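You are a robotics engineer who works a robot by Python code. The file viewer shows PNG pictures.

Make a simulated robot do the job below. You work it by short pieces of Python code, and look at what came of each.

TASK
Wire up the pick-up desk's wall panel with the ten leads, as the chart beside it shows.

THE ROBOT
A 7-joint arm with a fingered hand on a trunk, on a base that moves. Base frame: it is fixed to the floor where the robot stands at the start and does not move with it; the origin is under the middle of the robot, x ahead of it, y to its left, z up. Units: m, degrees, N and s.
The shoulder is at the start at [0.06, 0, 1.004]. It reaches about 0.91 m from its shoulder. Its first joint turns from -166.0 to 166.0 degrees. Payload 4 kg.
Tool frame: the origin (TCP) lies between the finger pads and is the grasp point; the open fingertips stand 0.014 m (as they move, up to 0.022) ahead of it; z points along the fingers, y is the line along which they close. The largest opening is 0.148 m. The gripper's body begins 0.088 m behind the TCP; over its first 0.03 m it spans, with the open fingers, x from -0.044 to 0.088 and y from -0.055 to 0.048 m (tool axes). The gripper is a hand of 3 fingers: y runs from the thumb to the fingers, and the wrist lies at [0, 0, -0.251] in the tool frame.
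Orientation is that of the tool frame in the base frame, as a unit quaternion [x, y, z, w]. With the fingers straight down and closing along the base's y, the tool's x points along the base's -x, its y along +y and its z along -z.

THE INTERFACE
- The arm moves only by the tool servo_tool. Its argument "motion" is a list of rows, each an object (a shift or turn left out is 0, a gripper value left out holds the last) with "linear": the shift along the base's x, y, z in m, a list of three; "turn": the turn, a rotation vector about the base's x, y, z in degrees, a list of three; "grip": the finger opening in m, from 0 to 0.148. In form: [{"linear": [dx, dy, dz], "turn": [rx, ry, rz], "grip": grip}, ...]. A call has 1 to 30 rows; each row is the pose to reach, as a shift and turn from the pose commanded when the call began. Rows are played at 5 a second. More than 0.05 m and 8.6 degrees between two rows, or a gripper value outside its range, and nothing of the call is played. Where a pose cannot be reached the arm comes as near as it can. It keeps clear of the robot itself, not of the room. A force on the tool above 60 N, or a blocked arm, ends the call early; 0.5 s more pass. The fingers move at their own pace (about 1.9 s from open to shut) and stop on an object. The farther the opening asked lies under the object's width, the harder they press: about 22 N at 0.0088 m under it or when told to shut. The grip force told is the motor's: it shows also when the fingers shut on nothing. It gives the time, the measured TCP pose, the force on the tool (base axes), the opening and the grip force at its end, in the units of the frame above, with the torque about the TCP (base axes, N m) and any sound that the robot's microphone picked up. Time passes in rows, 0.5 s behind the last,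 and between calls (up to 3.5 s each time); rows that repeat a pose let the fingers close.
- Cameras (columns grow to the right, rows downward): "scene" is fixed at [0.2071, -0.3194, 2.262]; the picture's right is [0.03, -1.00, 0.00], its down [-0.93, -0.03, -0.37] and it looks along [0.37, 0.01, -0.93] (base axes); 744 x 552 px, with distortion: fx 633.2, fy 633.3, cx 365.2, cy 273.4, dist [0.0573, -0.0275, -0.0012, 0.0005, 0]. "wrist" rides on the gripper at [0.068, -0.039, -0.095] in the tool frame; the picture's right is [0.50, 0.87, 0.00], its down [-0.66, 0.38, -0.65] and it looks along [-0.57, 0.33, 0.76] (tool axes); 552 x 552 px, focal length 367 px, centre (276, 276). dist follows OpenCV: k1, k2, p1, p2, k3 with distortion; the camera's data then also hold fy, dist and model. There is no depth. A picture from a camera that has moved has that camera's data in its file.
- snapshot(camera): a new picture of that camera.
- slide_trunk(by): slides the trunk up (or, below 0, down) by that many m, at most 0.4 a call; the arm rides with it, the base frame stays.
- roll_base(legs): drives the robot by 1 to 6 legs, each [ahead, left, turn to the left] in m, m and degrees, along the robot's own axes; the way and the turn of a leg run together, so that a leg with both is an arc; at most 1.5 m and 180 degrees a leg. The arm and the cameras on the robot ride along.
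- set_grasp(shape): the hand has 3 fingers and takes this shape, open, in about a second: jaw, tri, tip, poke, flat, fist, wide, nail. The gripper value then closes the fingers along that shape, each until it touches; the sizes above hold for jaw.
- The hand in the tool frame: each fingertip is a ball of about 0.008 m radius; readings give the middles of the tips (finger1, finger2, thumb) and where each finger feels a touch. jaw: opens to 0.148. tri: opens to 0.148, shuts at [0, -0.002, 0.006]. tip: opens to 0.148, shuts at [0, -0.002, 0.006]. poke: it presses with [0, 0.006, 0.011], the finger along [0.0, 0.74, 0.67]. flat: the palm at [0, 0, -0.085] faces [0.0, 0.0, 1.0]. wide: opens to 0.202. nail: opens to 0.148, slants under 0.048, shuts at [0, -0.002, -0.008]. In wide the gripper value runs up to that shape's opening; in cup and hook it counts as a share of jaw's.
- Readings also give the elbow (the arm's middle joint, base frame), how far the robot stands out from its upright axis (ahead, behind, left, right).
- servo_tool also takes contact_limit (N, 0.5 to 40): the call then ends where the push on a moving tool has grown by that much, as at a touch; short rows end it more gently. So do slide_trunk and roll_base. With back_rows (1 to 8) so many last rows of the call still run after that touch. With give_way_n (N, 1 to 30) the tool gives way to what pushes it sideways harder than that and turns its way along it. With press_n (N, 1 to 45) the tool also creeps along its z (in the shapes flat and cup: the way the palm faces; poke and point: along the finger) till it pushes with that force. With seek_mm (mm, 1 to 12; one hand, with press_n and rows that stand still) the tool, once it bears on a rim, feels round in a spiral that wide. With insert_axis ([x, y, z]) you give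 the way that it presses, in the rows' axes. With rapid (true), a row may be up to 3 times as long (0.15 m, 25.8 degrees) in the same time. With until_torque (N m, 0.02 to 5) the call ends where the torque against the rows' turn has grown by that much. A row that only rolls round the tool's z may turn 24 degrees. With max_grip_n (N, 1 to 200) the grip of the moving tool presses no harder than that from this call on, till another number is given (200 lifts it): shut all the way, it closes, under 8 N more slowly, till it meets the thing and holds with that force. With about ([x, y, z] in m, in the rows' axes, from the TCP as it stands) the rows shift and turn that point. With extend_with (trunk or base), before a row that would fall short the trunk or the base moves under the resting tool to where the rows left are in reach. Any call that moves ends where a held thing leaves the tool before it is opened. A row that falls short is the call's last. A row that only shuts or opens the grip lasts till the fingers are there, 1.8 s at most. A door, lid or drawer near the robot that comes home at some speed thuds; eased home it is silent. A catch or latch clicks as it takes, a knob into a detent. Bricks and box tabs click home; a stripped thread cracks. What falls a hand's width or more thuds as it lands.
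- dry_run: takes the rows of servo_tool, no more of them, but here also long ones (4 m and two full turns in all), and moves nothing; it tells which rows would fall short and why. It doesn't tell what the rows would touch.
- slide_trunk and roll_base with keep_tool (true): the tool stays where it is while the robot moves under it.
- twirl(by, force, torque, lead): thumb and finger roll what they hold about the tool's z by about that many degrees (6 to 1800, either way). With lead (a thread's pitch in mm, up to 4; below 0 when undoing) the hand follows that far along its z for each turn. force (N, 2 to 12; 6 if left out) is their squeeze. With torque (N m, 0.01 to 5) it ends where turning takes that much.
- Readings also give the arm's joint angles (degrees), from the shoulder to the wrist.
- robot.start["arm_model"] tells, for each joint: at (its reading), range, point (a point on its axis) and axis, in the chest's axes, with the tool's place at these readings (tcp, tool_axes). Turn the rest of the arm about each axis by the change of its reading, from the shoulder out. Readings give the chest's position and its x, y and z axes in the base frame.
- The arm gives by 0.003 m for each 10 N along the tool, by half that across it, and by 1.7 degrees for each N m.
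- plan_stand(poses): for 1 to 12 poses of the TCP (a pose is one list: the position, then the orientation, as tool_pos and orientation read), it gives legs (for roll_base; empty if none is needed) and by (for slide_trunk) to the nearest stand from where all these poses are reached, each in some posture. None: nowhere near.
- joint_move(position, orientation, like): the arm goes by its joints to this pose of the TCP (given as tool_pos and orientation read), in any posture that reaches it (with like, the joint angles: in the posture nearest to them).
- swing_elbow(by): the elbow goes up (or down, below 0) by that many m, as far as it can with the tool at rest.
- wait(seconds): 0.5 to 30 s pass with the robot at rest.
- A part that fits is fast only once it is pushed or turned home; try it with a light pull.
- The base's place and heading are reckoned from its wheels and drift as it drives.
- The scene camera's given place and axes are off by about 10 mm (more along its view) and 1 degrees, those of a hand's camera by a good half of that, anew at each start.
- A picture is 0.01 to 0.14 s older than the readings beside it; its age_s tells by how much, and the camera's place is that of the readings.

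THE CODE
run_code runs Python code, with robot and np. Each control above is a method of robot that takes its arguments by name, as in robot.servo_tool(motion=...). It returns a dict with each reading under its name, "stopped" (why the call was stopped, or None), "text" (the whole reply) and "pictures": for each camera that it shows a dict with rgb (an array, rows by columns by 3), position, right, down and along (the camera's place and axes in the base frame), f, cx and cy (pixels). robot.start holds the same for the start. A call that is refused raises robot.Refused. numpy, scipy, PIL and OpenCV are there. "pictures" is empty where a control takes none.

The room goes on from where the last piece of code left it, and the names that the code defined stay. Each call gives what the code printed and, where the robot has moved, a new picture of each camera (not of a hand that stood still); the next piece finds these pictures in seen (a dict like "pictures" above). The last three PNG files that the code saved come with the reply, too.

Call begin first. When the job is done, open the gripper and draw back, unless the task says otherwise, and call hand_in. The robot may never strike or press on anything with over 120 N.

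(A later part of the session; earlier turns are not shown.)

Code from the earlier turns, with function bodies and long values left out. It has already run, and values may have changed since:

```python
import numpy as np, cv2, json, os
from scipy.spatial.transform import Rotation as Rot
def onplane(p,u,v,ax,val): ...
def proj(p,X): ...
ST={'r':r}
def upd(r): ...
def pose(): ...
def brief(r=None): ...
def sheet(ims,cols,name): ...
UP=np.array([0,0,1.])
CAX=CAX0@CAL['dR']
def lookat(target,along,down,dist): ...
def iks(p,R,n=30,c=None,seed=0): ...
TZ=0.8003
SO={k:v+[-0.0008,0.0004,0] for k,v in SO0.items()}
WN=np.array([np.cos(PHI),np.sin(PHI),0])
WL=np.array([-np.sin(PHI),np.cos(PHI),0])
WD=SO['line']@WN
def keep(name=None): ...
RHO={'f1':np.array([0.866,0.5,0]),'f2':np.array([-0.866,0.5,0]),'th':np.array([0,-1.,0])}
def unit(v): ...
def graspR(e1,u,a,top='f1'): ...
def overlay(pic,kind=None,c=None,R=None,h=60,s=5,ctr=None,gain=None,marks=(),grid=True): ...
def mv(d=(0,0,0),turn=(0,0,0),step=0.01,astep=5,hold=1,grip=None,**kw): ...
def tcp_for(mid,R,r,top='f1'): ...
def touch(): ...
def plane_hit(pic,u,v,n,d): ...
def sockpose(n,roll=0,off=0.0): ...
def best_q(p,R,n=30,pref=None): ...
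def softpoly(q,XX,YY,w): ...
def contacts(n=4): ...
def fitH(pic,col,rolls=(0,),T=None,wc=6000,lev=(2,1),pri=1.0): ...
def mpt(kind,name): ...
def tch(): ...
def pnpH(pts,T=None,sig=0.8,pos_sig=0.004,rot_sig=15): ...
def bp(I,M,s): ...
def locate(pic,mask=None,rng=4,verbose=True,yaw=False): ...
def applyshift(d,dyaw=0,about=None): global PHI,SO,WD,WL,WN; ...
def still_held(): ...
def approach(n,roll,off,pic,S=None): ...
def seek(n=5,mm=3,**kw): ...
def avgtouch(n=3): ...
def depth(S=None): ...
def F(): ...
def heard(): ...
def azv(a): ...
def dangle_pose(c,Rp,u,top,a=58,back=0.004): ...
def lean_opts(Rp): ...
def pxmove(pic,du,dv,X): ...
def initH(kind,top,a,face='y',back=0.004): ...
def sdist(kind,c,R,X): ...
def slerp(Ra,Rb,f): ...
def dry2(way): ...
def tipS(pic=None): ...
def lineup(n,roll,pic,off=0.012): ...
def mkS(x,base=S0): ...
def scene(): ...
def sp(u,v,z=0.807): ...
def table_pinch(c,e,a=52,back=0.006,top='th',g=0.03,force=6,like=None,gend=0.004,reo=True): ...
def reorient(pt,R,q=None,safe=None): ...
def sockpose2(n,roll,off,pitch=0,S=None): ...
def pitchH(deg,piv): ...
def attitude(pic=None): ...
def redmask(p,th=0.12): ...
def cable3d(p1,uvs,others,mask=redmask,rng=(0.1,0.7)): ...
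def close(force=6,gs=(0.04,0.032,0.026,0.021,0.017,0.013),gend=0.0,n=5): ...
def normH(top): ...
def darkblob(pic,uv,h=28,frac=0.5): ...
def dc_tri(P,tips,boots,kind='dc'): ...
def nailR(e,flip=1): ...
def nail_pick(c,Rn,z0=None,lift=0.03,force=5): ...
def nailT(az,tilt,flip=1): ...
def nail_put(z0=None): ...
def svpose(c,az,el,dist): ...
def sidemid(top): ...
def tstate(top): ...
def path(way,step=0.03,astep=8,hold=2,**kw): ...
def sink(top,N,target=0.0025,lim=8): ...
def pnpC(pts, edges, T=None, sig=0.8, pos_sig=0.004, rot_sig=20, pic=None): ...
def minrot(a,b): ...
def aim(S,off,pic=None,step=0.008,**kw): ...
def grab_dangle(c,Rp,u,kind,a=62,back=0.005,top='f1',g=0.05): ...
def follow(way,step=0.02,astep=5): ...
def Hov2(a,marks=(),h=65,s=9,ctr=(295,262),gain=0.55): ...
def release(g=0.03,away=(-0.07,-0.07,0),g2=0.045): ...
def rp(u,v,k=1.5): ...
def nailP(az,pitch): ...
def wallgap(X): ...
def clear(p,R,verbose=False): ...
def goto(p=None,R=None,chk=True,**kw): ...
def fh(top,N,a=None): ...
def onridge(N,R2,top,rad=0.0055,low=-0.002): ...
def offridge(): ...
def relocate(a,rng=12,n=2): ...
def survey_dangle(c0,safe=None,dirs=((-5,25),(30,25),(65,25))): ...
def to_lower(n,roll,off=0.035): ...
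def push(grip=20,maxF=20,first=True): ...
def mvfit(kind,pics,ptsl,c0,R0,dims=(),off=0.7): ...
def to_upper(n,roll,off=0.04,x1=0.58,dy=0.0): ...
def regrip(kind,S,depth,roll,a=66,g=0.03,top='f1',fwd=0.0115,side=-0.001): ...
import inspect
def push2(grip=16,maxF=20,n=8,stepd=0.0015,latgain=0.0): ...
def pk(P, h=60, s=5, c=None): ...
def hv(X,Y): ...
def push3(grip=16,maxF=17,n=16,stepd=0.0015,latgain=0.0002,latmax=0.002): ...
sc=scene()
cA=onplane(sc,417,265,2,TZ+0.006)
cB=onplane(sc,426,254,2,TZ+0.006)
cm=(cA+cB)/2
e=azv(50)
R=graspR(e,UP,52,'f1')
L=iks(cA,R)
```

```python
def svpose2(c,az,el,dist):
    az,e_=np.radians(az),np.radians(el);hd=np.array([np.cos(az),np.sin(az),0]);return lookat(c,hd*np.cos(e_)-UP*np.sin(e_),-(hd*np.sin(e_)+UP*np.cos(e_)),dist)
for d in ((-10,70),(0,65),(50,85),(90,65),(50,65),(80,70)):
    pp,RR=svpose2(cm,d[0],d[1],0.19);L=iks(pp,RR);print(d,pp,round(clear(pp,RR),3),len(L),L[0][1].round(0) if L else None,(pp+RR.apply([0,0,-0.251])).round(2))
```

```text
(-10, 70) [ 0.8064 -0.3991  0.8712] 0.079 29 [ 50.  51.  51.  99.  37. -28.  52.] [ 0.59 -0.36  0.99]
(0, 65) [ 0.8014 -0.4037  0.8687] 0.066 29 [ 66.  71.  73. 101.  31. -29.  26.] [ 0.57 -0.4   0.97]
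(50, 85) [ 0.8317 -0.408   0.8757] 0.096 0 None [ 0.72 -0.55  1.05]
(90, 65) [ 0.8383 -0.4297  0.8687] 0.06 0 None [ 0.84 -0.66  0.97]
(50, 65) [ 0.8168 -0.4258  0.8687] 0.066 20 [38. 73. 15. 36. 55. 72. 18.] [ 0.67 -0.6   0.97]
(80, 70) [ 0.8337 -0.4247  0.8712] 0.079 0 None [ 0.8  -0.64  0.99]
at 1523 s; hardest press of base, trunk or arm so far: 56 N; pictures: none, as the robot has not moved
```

```python
def survey2(c,dirs,dist=0.19,grip=0.12,pref=None,safe=None,reo=True):
    out=[]
    for i,d in enumerate(dirs):
        p,R=svpose2(c,d[0],d[1],dist)
        low=min((p+R.apply(RHO[k]*(grip/2+0.008)+[0,0,0.006]))[2] for k in RHO)
        if low<TZ+0.022: p=p-R.apply(CAX[:,2])*(TZ+0.022-low)/np.sin(np.radians(d[1]))
        if i==0:
            if reo: reorient(p,R,best_q(p,R,pref=pref),safe=safe)
            goto(p+[-0.02,0,0.05],R,grip=grip)
        else: goto(p+[0,0,0.015],R,hold=0)
        goto(p,R,hold=2);out.append(keep());brief()
    return out
P=survey2(cm,((50,62),(15,62),(-20,65)),pref=[30,65,10,50,50,60,10],safe=[0.62,-0.40,1.0],grip=0.10)
sheet([overlay(p,ctr=proj(p,cm),h=80,s=4) for p in P],3,'a.png')
```

```text
J [54.5, 28.8, 13.7, 96.8, 66.4, 75.4, -2.1] 
stop None pos [0.8112, -0.4295, 0.8819] q [0.81, 0.147, 0.435, -0.365] F [0.0, -0.3, 0.2] gap 0.0988 gf 0.1 J [38.5, 71.5, 12.1, 38.0, 61.0, 74.0, 15.3]
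stop None pos [0.7944, -0.4152, 0.8775] q [0.816, -0.104, 0.525, -0.217] F [0.0, 0.0, -0.3] gap 0.0988 gf 0.0 J [43.7, 45.9, 22.6, 94.6, 110.4, 31.8, -27.7]
stop None pos [0.7964, -0.3922, 0.8773] q [0.759, -0.351, 0.547, -0.044] F [-0.5, 1.1, -0.3] gap 0.0988 gf 0.1 J [-31.1, 53.4, -55.5, 103.6, 164.5, 26.5, -4.3]
at 1535 s; hardest press of base, trunk or arm so far: 56 N; pictures: scene, wrist, a.png
```

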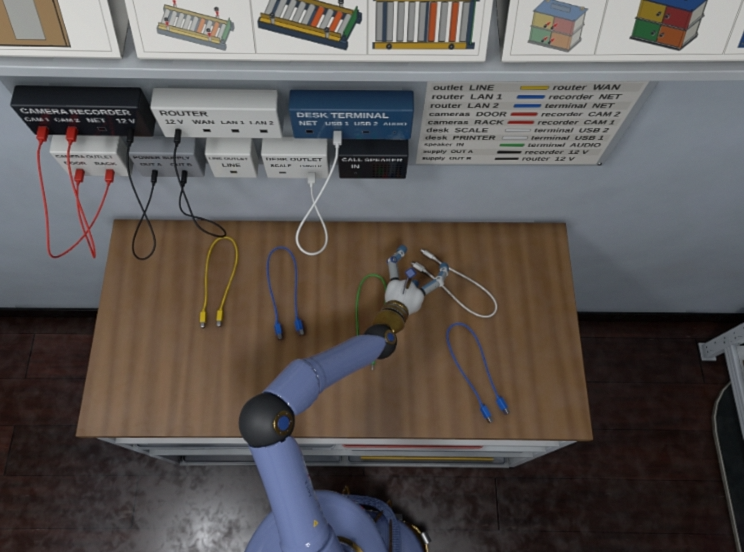

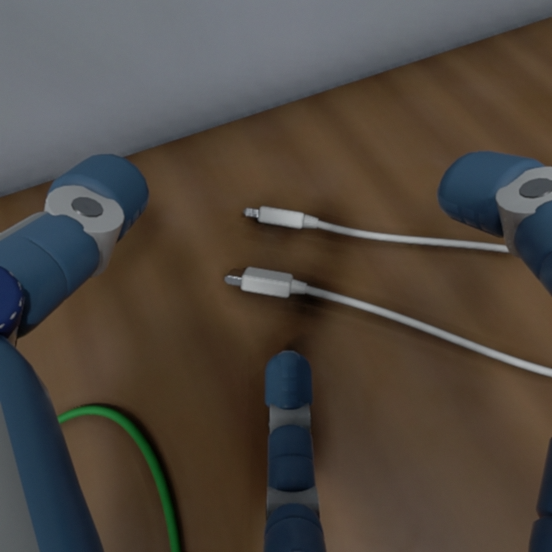

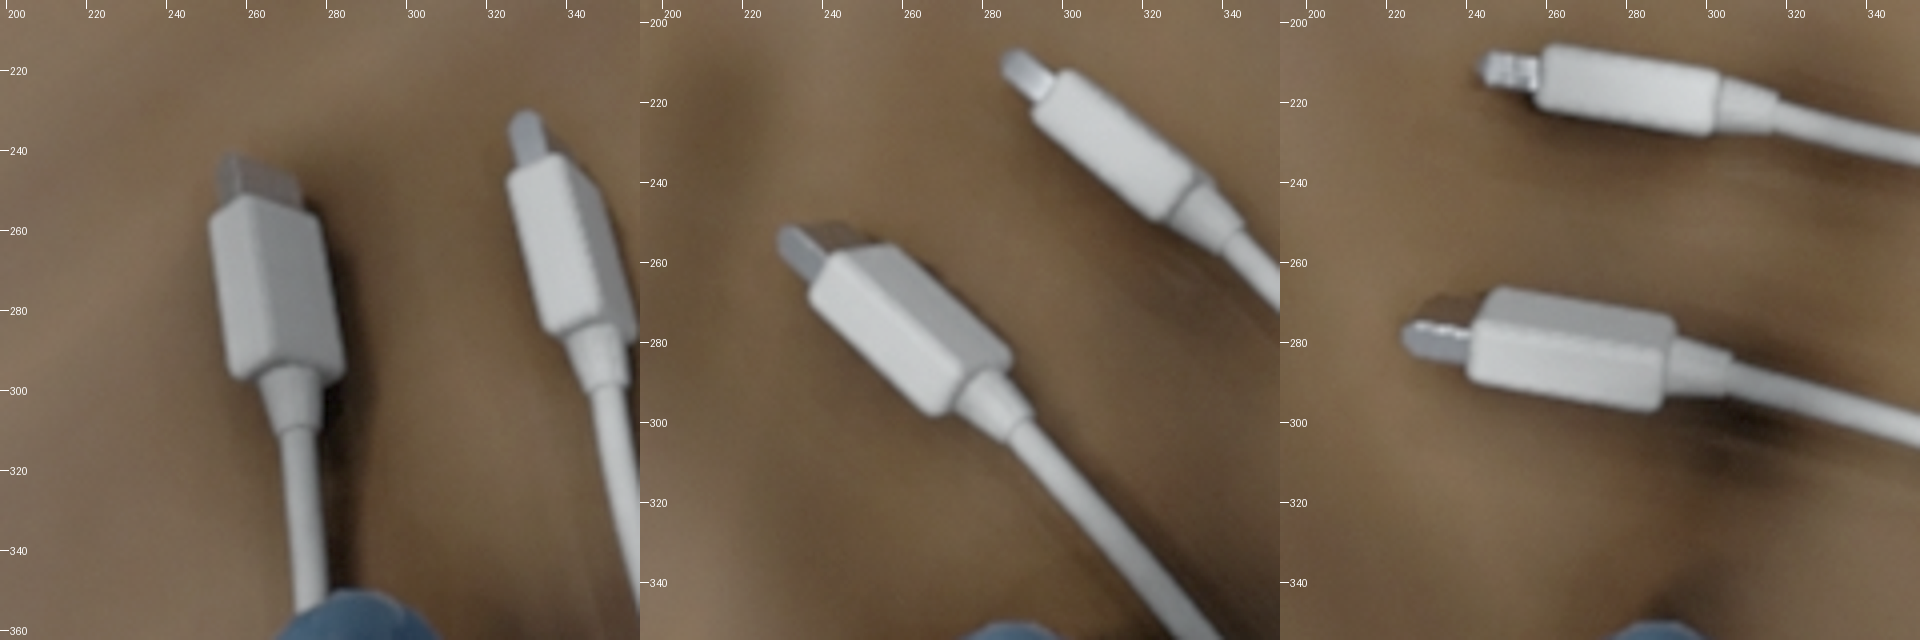

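```python
f=pk(P,h=80,s=4,c=cm)
ptsA=[{'f++':f(0,246,195),'f+-':f(0,209,218),'f-+':f(0,320,215),'r++':f(0,268,358),'r+-':f(0,231,380),'r-+':f(0,346,376),'boot':f(0,297,428)},
{'f++':f(1,832,252),'f+-':f(1,808,292),'f-+':f(1,892,243),'r++':f(1,958,373),'r+-':f(1,932,418),'r-+':f(1,1014,357),'boot':f(1,1020,428)},
{'f++':f(2,1478,318),'f+-':f(2,1468,377),'f-+':f(2,1497,286),'r++':f(2,1664,350),'r+-':f(2,1658,413),'r-+':f(2,1674,316),'boot':f(2,1728,373)}]
e=azv(58);y=unit(UP+azv(148)*0.7);R0=Rot.from_matrix(np.array([e,y,np.cross(e,y)]).T)
c,Rp=mvfit('usb',P,ptsA,cA,R0)
ptsB=[{'f++':f(0,556,152),'f+-':f(0,507,178),'r++':f(0,596,310),'r+-':f(0,545,334),'boot':f(0,606,388)},
{'f++':f(1,1068,68),'f+-':f(1,1032,116),'r++':f(1,1195,170),'r+-':f(1,1160,222),'boot':f(1,1232,240)},
{'f++':f(2,1548,45),'f+-':f(2,1536,106),'r++':f(2,1718,70),'r+-':f(2,1708,136),'boot':f(2,1775,112)}]
c2,Rp2=mvfit('usb',P,ptsB,cB,R0)
sheet([overlay(p,'usb',c,Rp,ctr=proj(p,cm),h=80,s=4) for p in P],3,'a.png')
```

```text
c [ 0.8287 -0.3925  0.8107] e [0.52  0.854 0.018] az 58.7 y [-0.638  0.374  0.673] rms 0.82 max 2.1 {}
c [ 0.8644 -0.4143  0.8106] e [0.523 0.852 0.004] az 58.4 y [-0.512  0.31   0.801] rms 0.57 max 1.4 {}
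at 1535 s; hardest press of base, trunk or arm so far: 56 N; pictures: a.png
```

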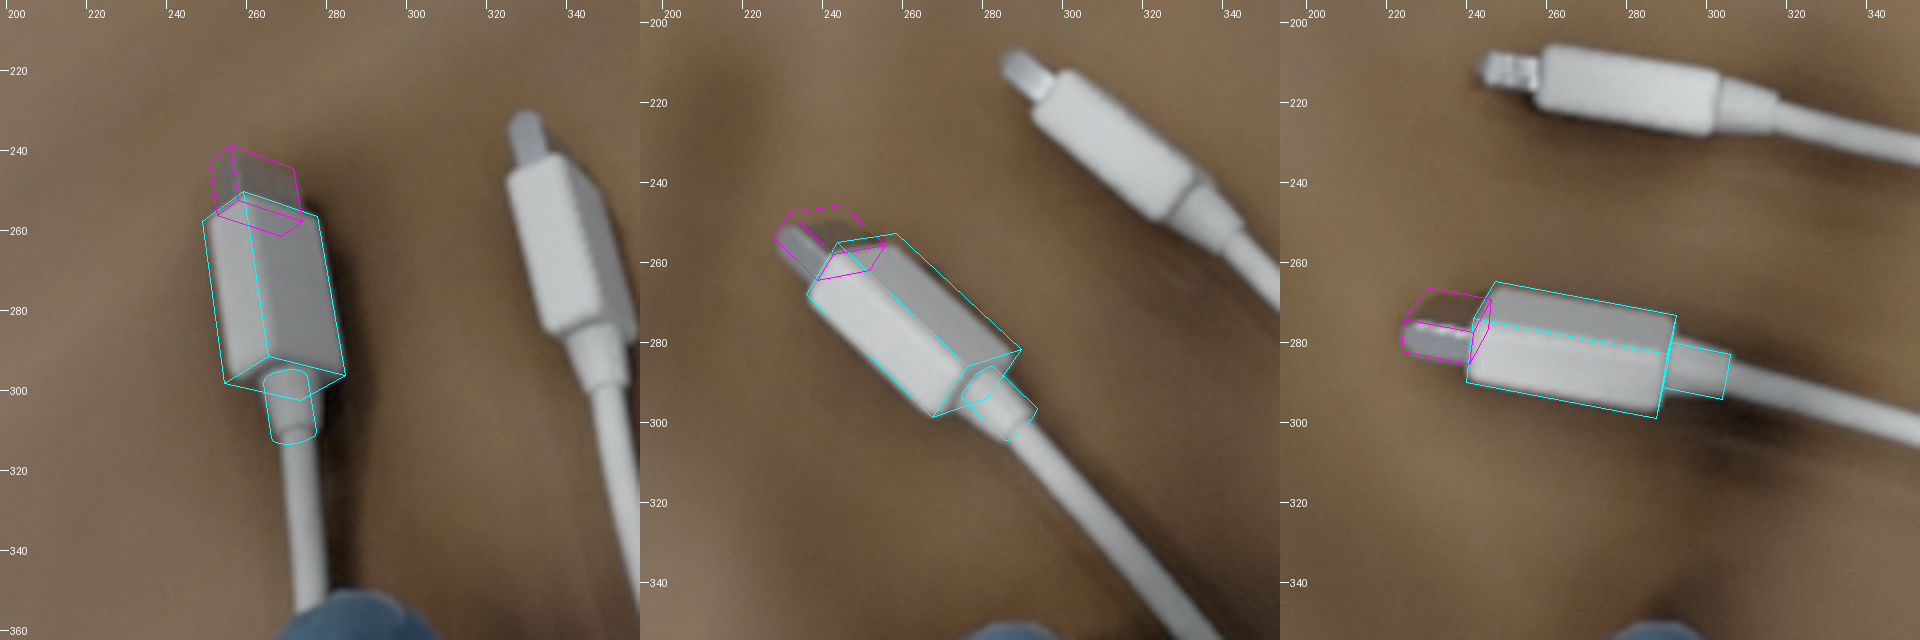

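```python
for cc in (c,c2):
  for a_ in (52,56):
    R=graspR(azv(58.5),UP,a_,'f1');L=iks(cc,R);print(cc,a_,round(clear(cc,R),3),len(L),[l[1].round(0).tolist() for l in L[:3]])
print(ST['r']['chest position'],ST['r']['trunk travel left (down, up)']);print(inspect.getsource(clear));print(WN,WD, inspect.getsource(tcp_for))
```

```text
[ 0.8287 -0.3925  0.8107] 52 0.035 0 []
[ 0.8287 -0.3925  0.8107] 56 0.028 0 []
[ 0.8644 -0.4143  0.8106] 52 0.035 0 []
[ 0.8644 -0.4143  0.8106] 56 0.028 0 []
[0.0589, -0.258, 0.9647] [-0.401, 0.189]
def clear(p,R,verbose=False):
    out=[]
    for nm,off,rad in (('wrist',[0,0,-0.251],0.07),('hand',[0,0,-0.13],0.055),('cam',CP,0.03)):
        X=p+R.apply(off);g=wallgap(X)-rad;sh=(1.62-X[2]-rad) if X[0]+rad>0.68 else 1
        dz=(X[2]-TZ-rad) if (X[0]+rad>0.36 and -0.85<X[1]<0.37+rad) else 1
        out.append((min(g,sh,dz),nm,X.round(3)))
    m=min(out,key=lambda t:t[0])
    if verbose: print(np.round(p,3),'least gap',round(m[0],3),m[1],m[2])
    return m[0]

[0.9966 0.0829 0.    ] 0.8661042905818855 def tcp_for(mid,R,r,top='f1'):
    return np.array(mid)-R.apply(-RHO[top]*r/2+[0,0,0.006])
at 1535 s; hardest press of base, trunk or arm so far: 56 N; pictures: none, as the robot has not moved
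```

```python
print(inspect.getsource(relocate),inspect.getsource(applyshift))
p,R=pose();goto([0.68,-0.38,1.02],R)
r=upd(robot.roll_base(legs=[[0,-0.2,0]]));print(r['robot x, y, heading'],r['stopped']);brief()
```

```text
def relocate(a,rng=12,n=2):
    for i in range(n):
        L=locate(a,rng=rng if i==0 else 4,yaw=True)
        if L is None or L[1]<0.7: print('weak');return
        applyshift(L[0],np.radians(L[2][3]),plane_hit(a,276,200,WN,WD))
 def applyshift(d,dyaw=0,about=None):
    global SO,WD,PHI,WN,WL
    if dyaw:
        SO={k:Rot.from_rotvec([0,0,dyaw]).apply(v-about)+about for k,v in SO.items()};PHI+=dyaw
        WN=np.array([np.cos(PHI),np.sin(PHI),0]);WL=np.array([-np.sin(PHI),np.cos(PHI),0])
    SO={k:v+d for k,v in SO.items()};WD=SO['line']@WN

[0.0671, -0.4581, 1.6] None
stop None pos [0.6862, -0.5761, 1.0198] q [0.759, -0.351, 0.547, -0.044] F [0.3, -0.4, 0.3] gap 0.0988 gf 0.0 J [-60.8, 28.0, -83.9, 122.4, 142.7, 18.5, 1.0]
at 1538 s; hardest press of base, trunk or arm so far: 56 N; pictures: scene, wrist
```

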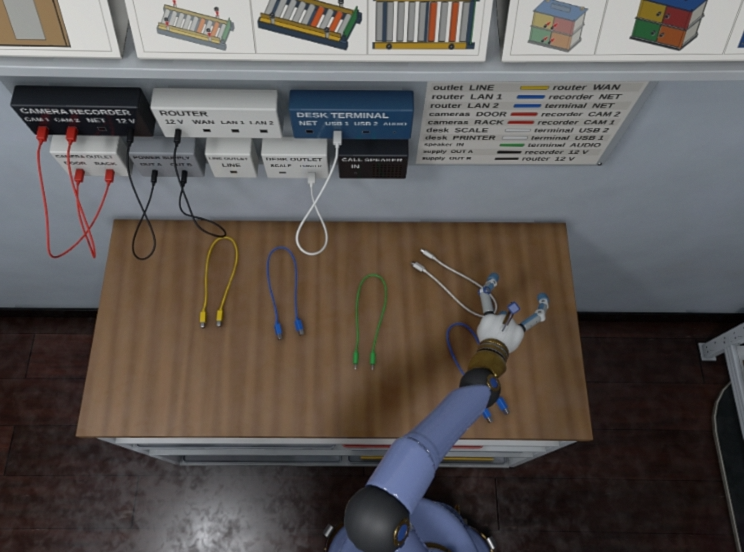

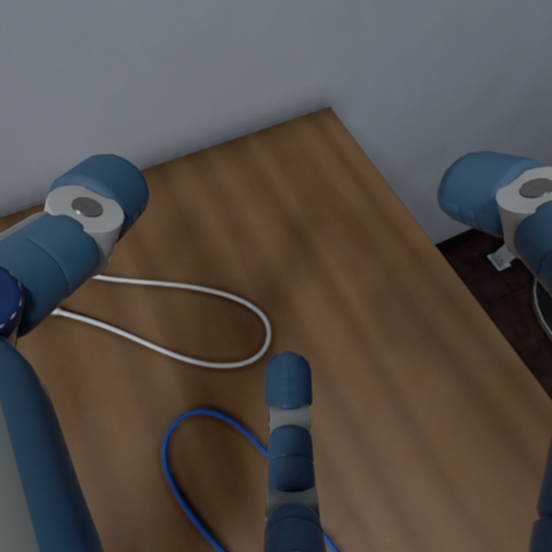

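```python
for cc in (c,c2):
  for a_ in (52,):
    R=graspR(azv(58.5),UP,a_,'f1');L=iks(cc,R);print(cc,a_,round(clear(cc,R),3),len(L),[l[1].round(0).tolist() for l in L[:3]])
initH('usb','f1',58)
for roll in (180,0):
    pS,RS=sockpose('usb2',roll,0);L=iks(pS,RS);print(roll,pS,len(L),[l[1].round(0).tolist() for l in L[:4]])
```

```text
[ 0.8287 -0.3925  0.8107] 52 0.035 21 [[17.0, 62.0, 11.0, 59.0, 52.0, 52.0, -41.0], [17.0, 62.0, 11.0, 59.0, 52.0, 52.0, -41.0], [20.0, 62.0, 17.0, 59.0, 46.0, 50.0, -39.0]]
[ 0.8644 -0.4143  0.8106] 52 0.035 22 [[25.0, 76.0, 40.0, 37.0, 14.0, 56.0, -22.0], [-0.0, 77.0, -46.0, 37.0, 100.0, 77.0, -37.0], [17.0, 72.0, 12.0, 37.0, 44.0, 60.0, -31.0]]
180 [ 0.8637 -0.2622  1.2804] 27 [[1.0, 34.0, 9.0, 53.0, 79.0, 30.0, 67.0], [-9.0, 34.0, -13.0, 53.0, -88.0, -36.0, -114.0], [14.0, 37.0, 35.0, 53.0, 57.0, 22.0, 74.0], [-11.0, 35.0, -15.0, 53.0, 94.0, 37.0, 66.0]]
0 [ 0.8626 -0.2485  1.2804] 0 []
at 1538 s; hardest press of base, trunk or arm so far: 56 N; pictures: none, as the robot has not moved
```

```python
e=azv(58.4);cc=c2.copy();cc[2]=TZ+0.008
R=graspR(e,UP,52,'f1');p=cc+R.apply([0,0,-0.01])+[0,0,0.06]
reorient(p,R,np.array([17.0, 72.0, 12.0, 37.0, 44.0, 60.0, -31.0]),safe=[0.64,-0.48,1.0])
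goto(p+[0,0,0.03],R,grip=0.04,max_grip_n=200);a0=keep()
goto(p+[0,0,-0.025],R,hold=2);a=keep();brief()
sheet([overlay(x,'usb',c2,Rp2,h=70,s=7) for x in (a0,a)],2,'a.png')
```

```text
J [38.3, 20.8, 14.6, 96.6, 52.2, 65.8, -45.7] 
stop None pos [0.861, -0.4229, 0.8487] q [0.645, 0.627, 0.424, -0.105] F [0.1, 0.3, 0.5] gap 0.04 gf 0.1 J [17.5, 68.7, 12.0, 37.2, 42.8, 62.4, -28.3]
at 1546 s; hardest press of base, trunk or arm so far: 56 N; pictures: scene, wrist, a.png
```

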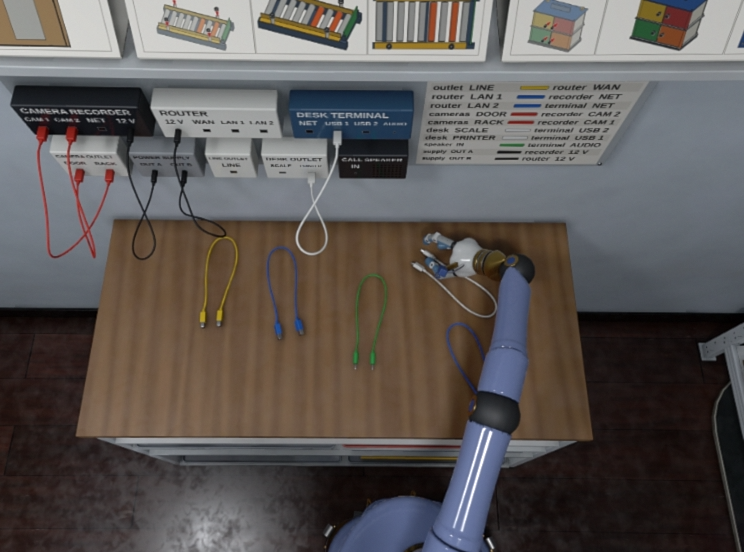

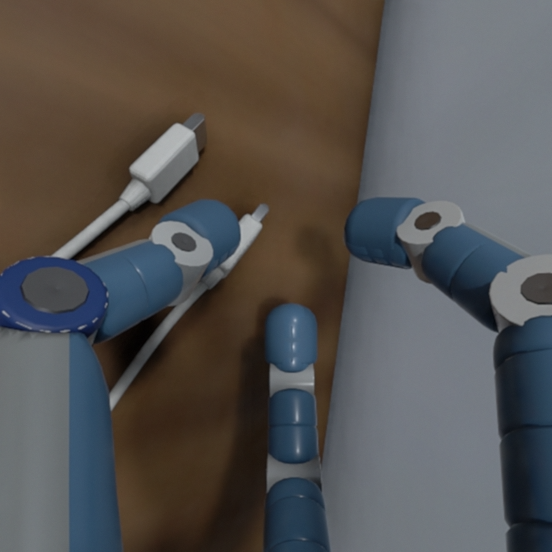

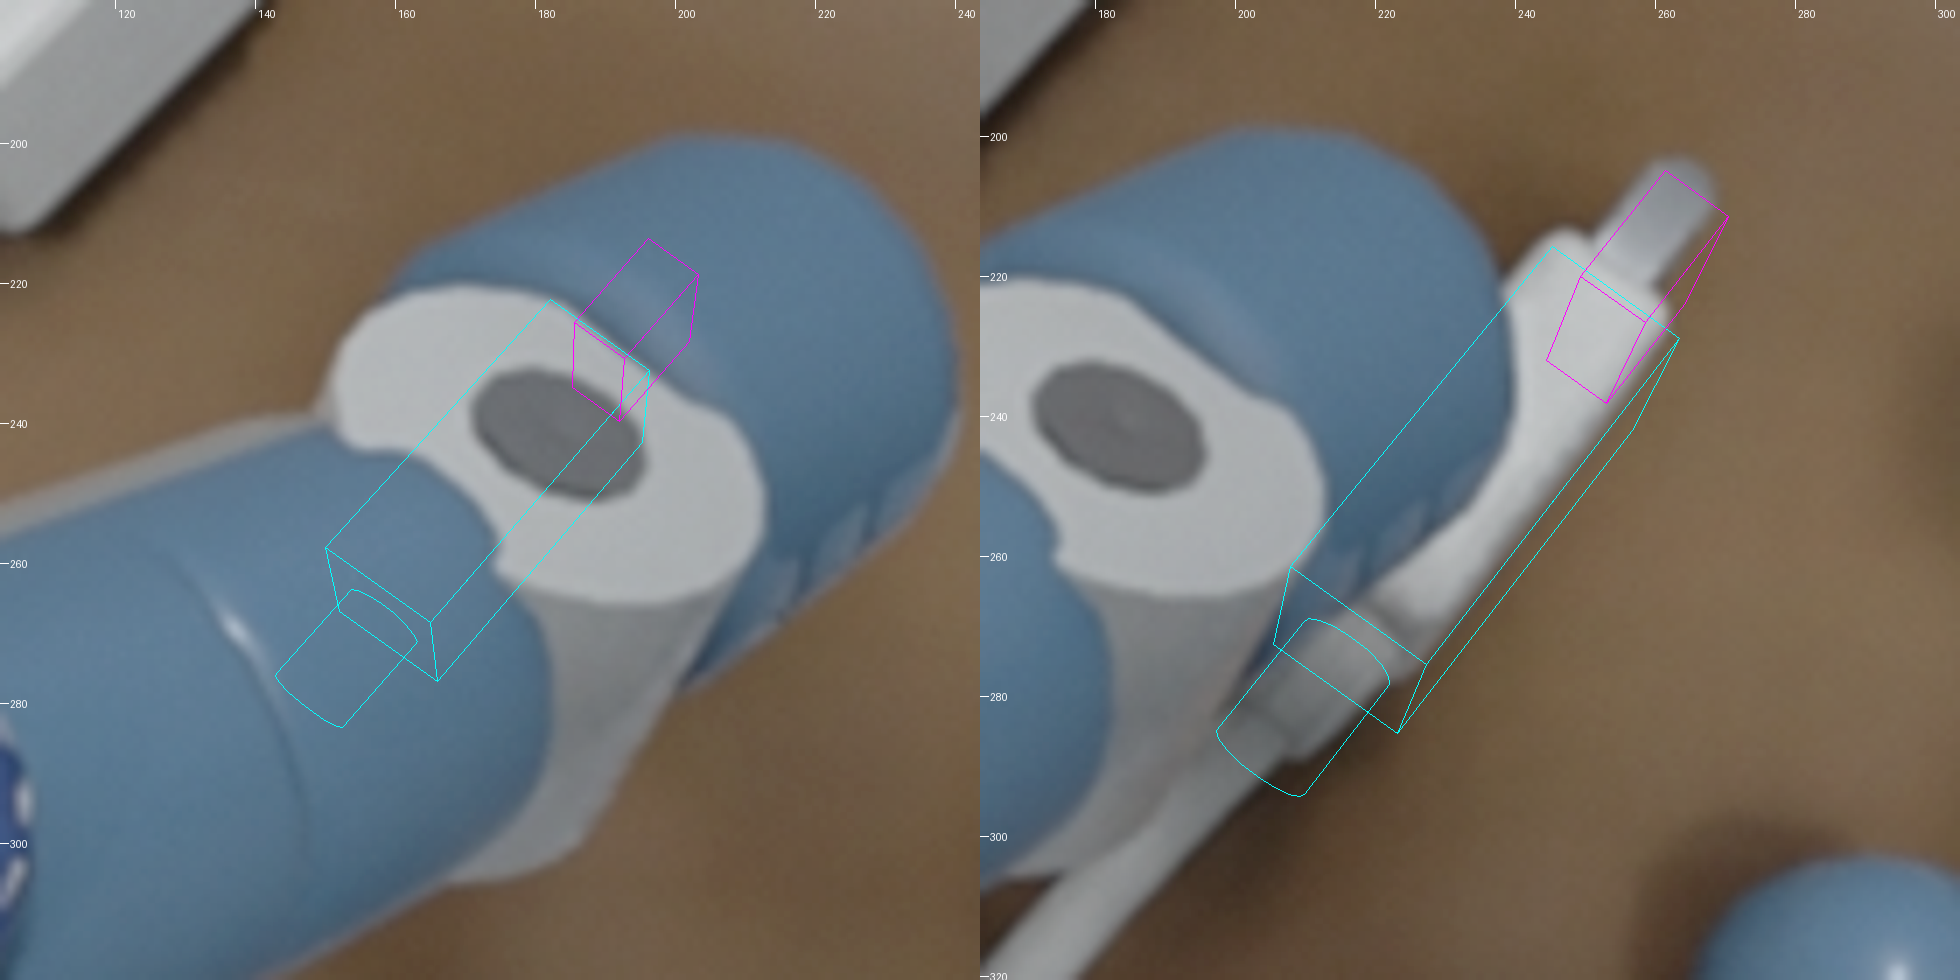

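```python
uv=proj(a,c2)+[0,-2.5];cc=onplane(a,uv[0],uv[1],2,TZ+0.0085);print(cc,c2)
cc=(cc+np.r_[c2[:2],cc[2]])/2
i1,i2,i3=table_pinch(cc,e,a=52,top='f1',g=0.027,back=0.005,reo=False)
sheet([overlay(x,h=80,s=4,ctr=(290,262),gain=0.6) for x in (i1,i2,i3)],3,'a.png')
```

```text
[ 0.8655 -0.4131  0.8088] [ 0.8644 -0.4143  0.8106]
tips [[0.0181, 0.0093, 0.0059], [-0.0192, 0.0115, 0.0064], [-0.0001, -0.0204, 0.0058]] touch [None, None, [-0.0045, -0.0233, 0.0149]] gap 0.0263 gf 0.1 F [-0.9, 0.1, 1.7] None stop stopped in row 10: the force on the tool changed by as much as was asked; the commanded pose now lies on the row's line, as far along as the tool got
tips [[0.0071, 0.0046, 0.0037], [-0.0101, 0.0059, 0.0037], [-0.0004, -0.0134, 0.0057]] touch [[0.002, 0.0055, 0.0108], [-0.007, 0.0003, 0.0048], [-0.003, -0.0075, 0.005]] gap 0.0134 gf 4.2 F [0.9, -0.5, 0.7] [0.33, -0.28, 1.24] stop None
[ 0.8727 -0.4101  0.8154]
[ 0.8668 -0.4196  0.8109]
[ 0.8593 -0.4151  0.8104]
tips [[0.006, 0.0036, 0.0028], [-0.0104, 0.0061, 0.0053], [-0.0004, -0.0134, 0.0057]] touch [[0.0014, 0.0029, 0.0092], [-0.0063, 0.001, 0.0048], [-0.0033, -0.007, 0.0048]] gap 0.0127 gf 5.3 F [-0.1, 0.3, -0.8] None stop None
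at 1555 s; hardest press of base, trunk or arm so far: 56 N; pictures: scene, wrist, a.png
```

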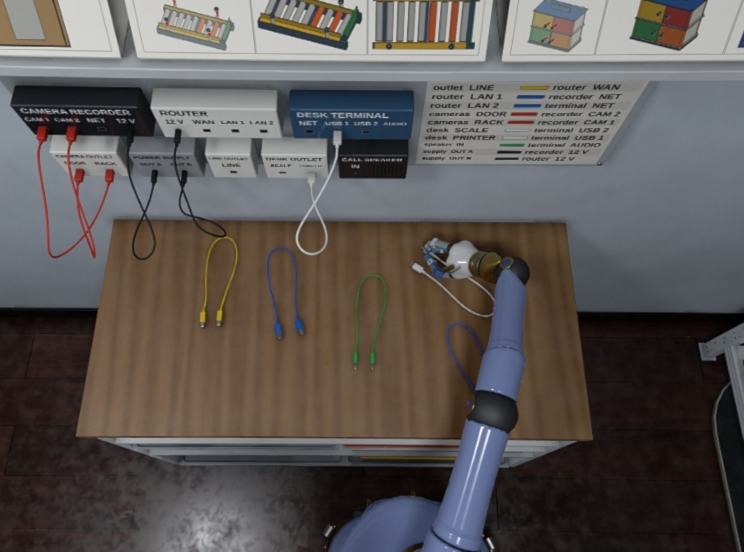

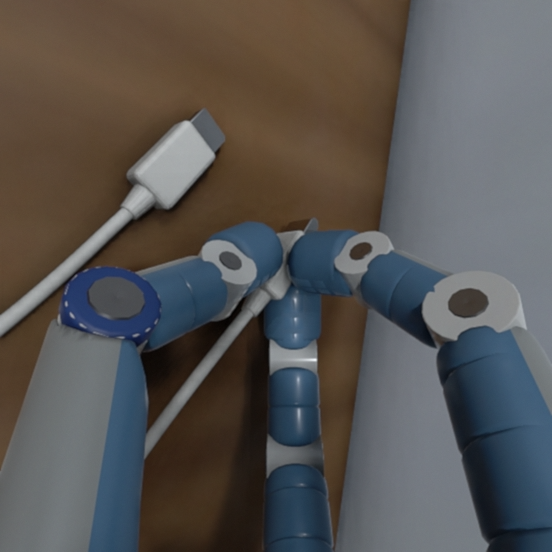

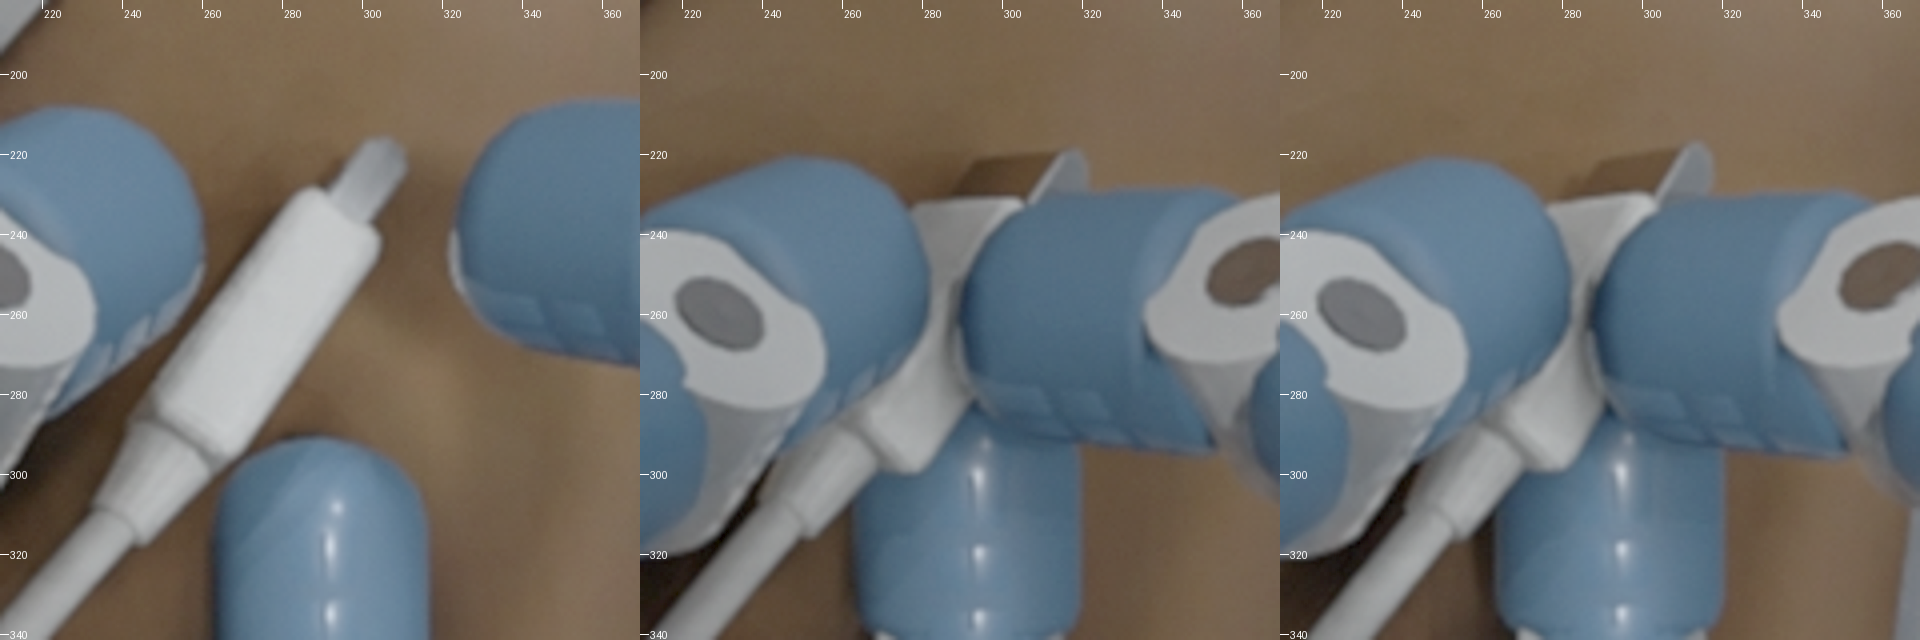

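```python
initH('usb','f1',54);normH('f1')
p0,R0=pose();pS,RS=sockpose('usb2',180,0.04)
way=[(np.array([0.80,-0.44,0.93]),R0),(np.array([0.75,-0.43,1.08]),slerp(R0,RS,0.3)),(np.array([0.74,-0.38,1.22]),slerp(R0,RS,0.7)),(np.array([0.76,-0.32,1.31]),RS),(pS,RS),(pS+WN*0.055,RS)]
t=dry2(way);print(t)
if 'every row' in t:
    follow(way[:5],step=0.02,astep=5);brief()
a=keep();Hov2(a).save('a.png')
```

```text
z toward cam -0.5690823393724816
every row is in reach
[[1.0, 3.0, 8.1], [-7.4, 1.8, 5.0], [-3.3, -7.4, 5.6]] 5.9 0.0116 [-0.4  0.5  0.4]
[[0.5, 3.8, 7.8], [-6.4, 0.7, 5.0], [-2.7, -7.9, 4.6]] 5.3 0.012 [ 0.   0.  -0.4]
[[0.2, 2.1, 7.0], [-7.3, 0.9, 4.8], [-2.1, -6.8, 4.7]] 6.0 0.0104 [ 0.2 -0.4 -0.5]
[[-0.1, 2.1, 7.1], [-7.0, 1.0, 5.3], [-2.1, -7.3, 5.0]] 6.1 0.0104 [-0.3  0.  -0.1]
[[-0.7, 3.1, 6.8], [-6.1, 0.1, 5.0], [-1.5, -6.9, 4.8]] 5.9 0.0113 [-0.8  0.3 -0.2]
stop None pos [0.8223, -0.2661, 1.2806] q [0.696, -0.12, 0.45, -0.547] F [-0.8, 0.2, -0.2] gap 0.0113 gf 5.9 J [13.6, 28.5, 24.6, 64.1, 79.6, 30.7, 59.1]
at 1564 s; hardest press of base, trunk or arm so far: 56 N; pictures: scene, wrist, a.png
```

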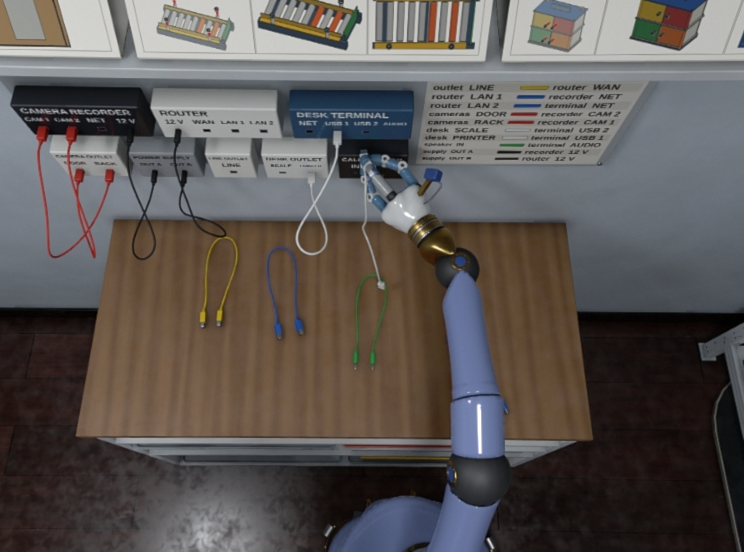

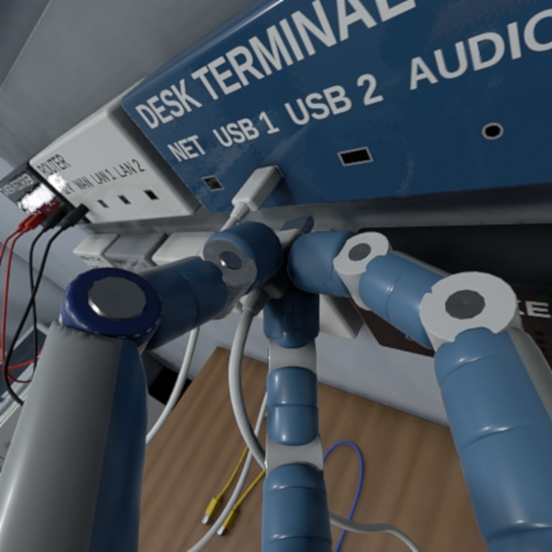

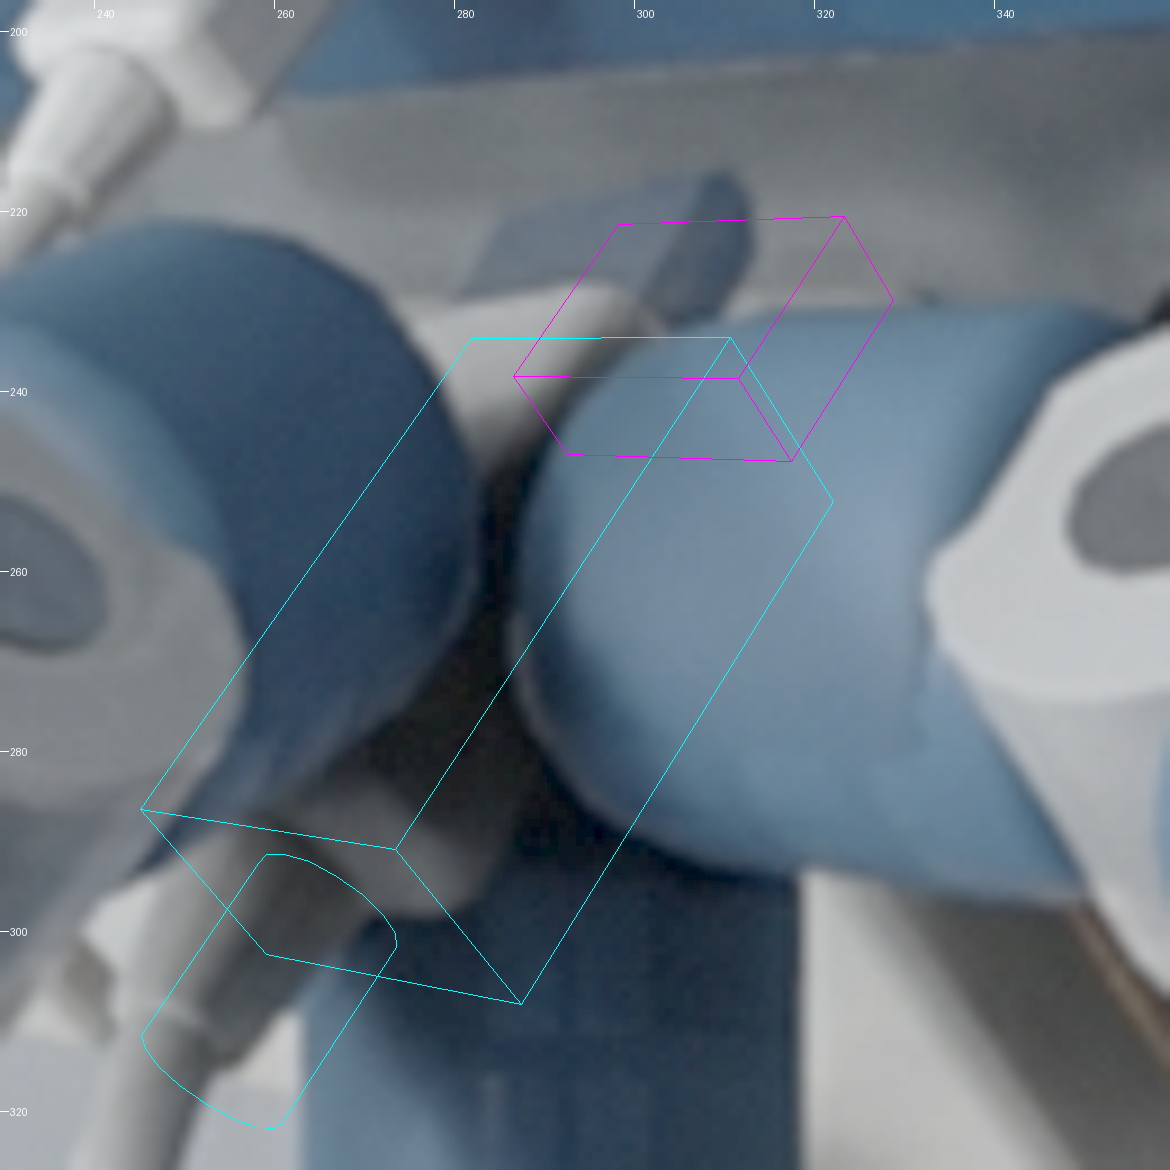

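```python
pnpH({'n+-':hv(712,174),'n--':hv(499,218),'f+-':hv(614,283),'r+-':hv(372,780),'r++':hv(462,908),'boot':hv(185,1045)})
relocate(a,12)
S=SO['usb2'].copy();print(proj(a,S));ST['S']=S
approach('usb2',180,0.008,a,S);a=keep();Hov2(a,marks=[S]).save('a.png');touch();print(tipS(a))
```

```text
dx [-1.4 -2.3  3.2 -2.7  2.2 -5. ] sd [0.5 0.3 0.7 1.9 0.7 0.9] res [-0.4  0.6 -0.5 -0.4  0.8 -0.1 -3.3  0.1  2.2  1.6  0.5 -1.8 -0.1 -1.9 -2.7]
c [-0.0036 -0.0036  0.0114] e [0.4637 0.225  0.8569] y [ 0.7653  0.3856 -0.5154] contacts [array([-1.1,  7.2,  4.7]), array([-5.8,  2.9,  4.4]), array([-5.4,  3.8, -3.9])]
locate n,t,z [0.01 2.6  0.16 0.23] ncc 0.81 px 24276
locate n,t,z [ 0.17 -0.   -0.    0.01] ncc 0.81 px 24272
[354.5817 156.0204]
move [31.8  1.8 -1.4] [ 2.3  2.4 -4.7]
tips [[0.006, 0.0044, 0.0028], [-0.009, 0.006, 0.0049], [0.0002, -0.0116, 0.005]] touch [[-0.0011, 0.0019, 0.0059], [-0.0072, 0.0016, 0.005], [-0.0018, -0.007, 0.005]] gap 0.0113 gf 5.7 F [-0.1, 0.4, 0.3] [0.46, -0.26, -0.46] stop None
[-6.6027 -0.6536 -0.544 ]
at 1569 s; hardest press of base, trunk or arm so far: 56 N; pictures: scene, wrist, a.png
```

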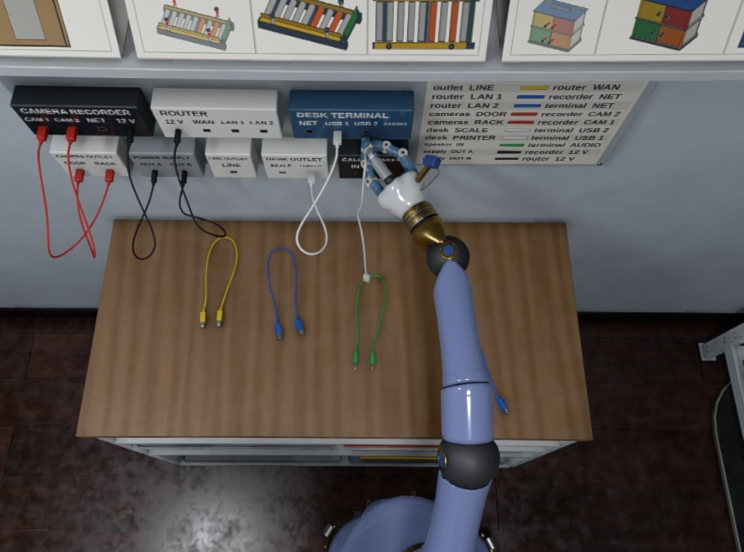

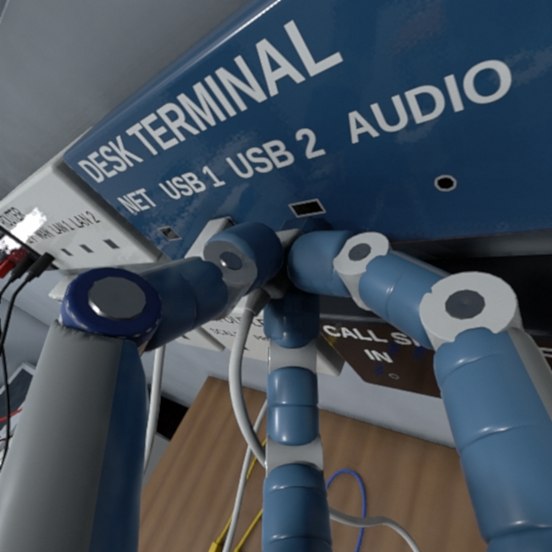

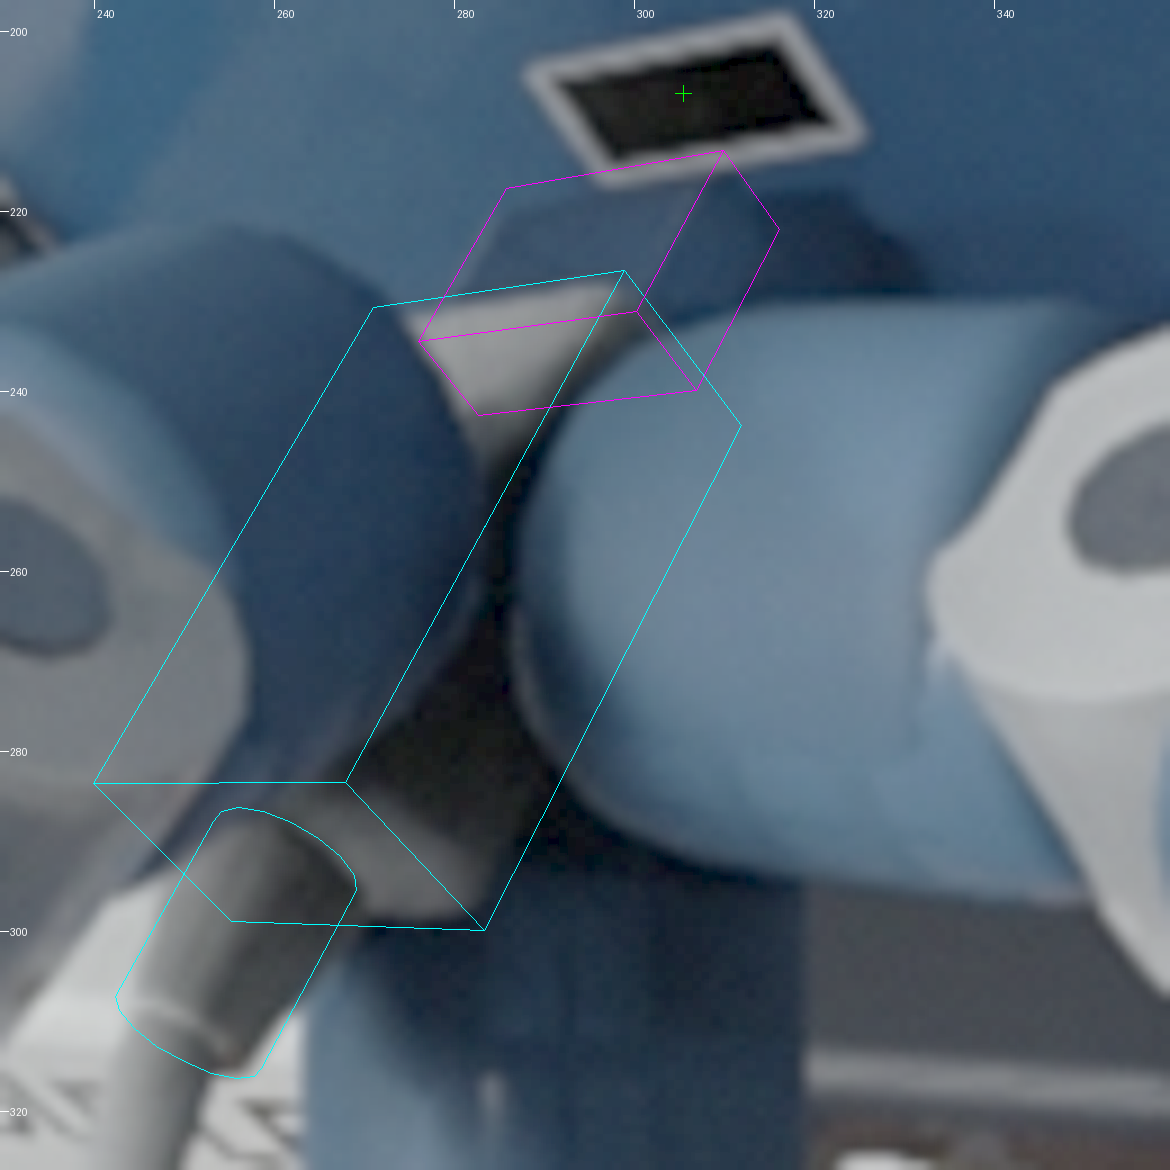

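```python
S=plane_hit(a,*hv(695,101),WN,WD);ST['S']=S;d=tipS(a);print(d)
mv(-(WL*d[1]+UP*d[2])/1000+WN*0.003,hold=2);d=tipS();print(d)
r=mv(WN*0.011-(WL*d[1]+UP*d[2])/2000,step=0.001,contact_limit=3);b=keep();print('touch',tipS(b).round(1),F(),r['stopped']);touch()
Hov2(b,marks=[S]).save('a.png')
```

```text
[-6.6027 -0.3358 -0.0341]
[-3.6421 -0.7903 -0.4103]
touch [ 1.2 -1.6  0.3] [-0.6 -1.   0.2] stopped in row 8: the force on the tool changed by as much as was asked; the commanded pose now lies on the row's line, as far along as the tool got
tips [[0.006, 0.0044, 0.0028], [-0.0092, 0.0058, 0.0039], [0.0002, -0.0116, 0.005]] touch [[0.0006, 0.002, 0.007], [-0.0063, 0.001, 0.0039], [-0.003, -0.0072, 0.005]] gap 0.0114 gf 6.1 F [-0.5, -1.0, 0.2] None stop stopped in row 8: the force on the tool changed by as much as was asked; the commanded pose now lies on the row's line, as far along as the tool got
at 1574 s; hardest press of base, trunk or arm so far: 56 N; pictures: scene, wrist, a.png
```

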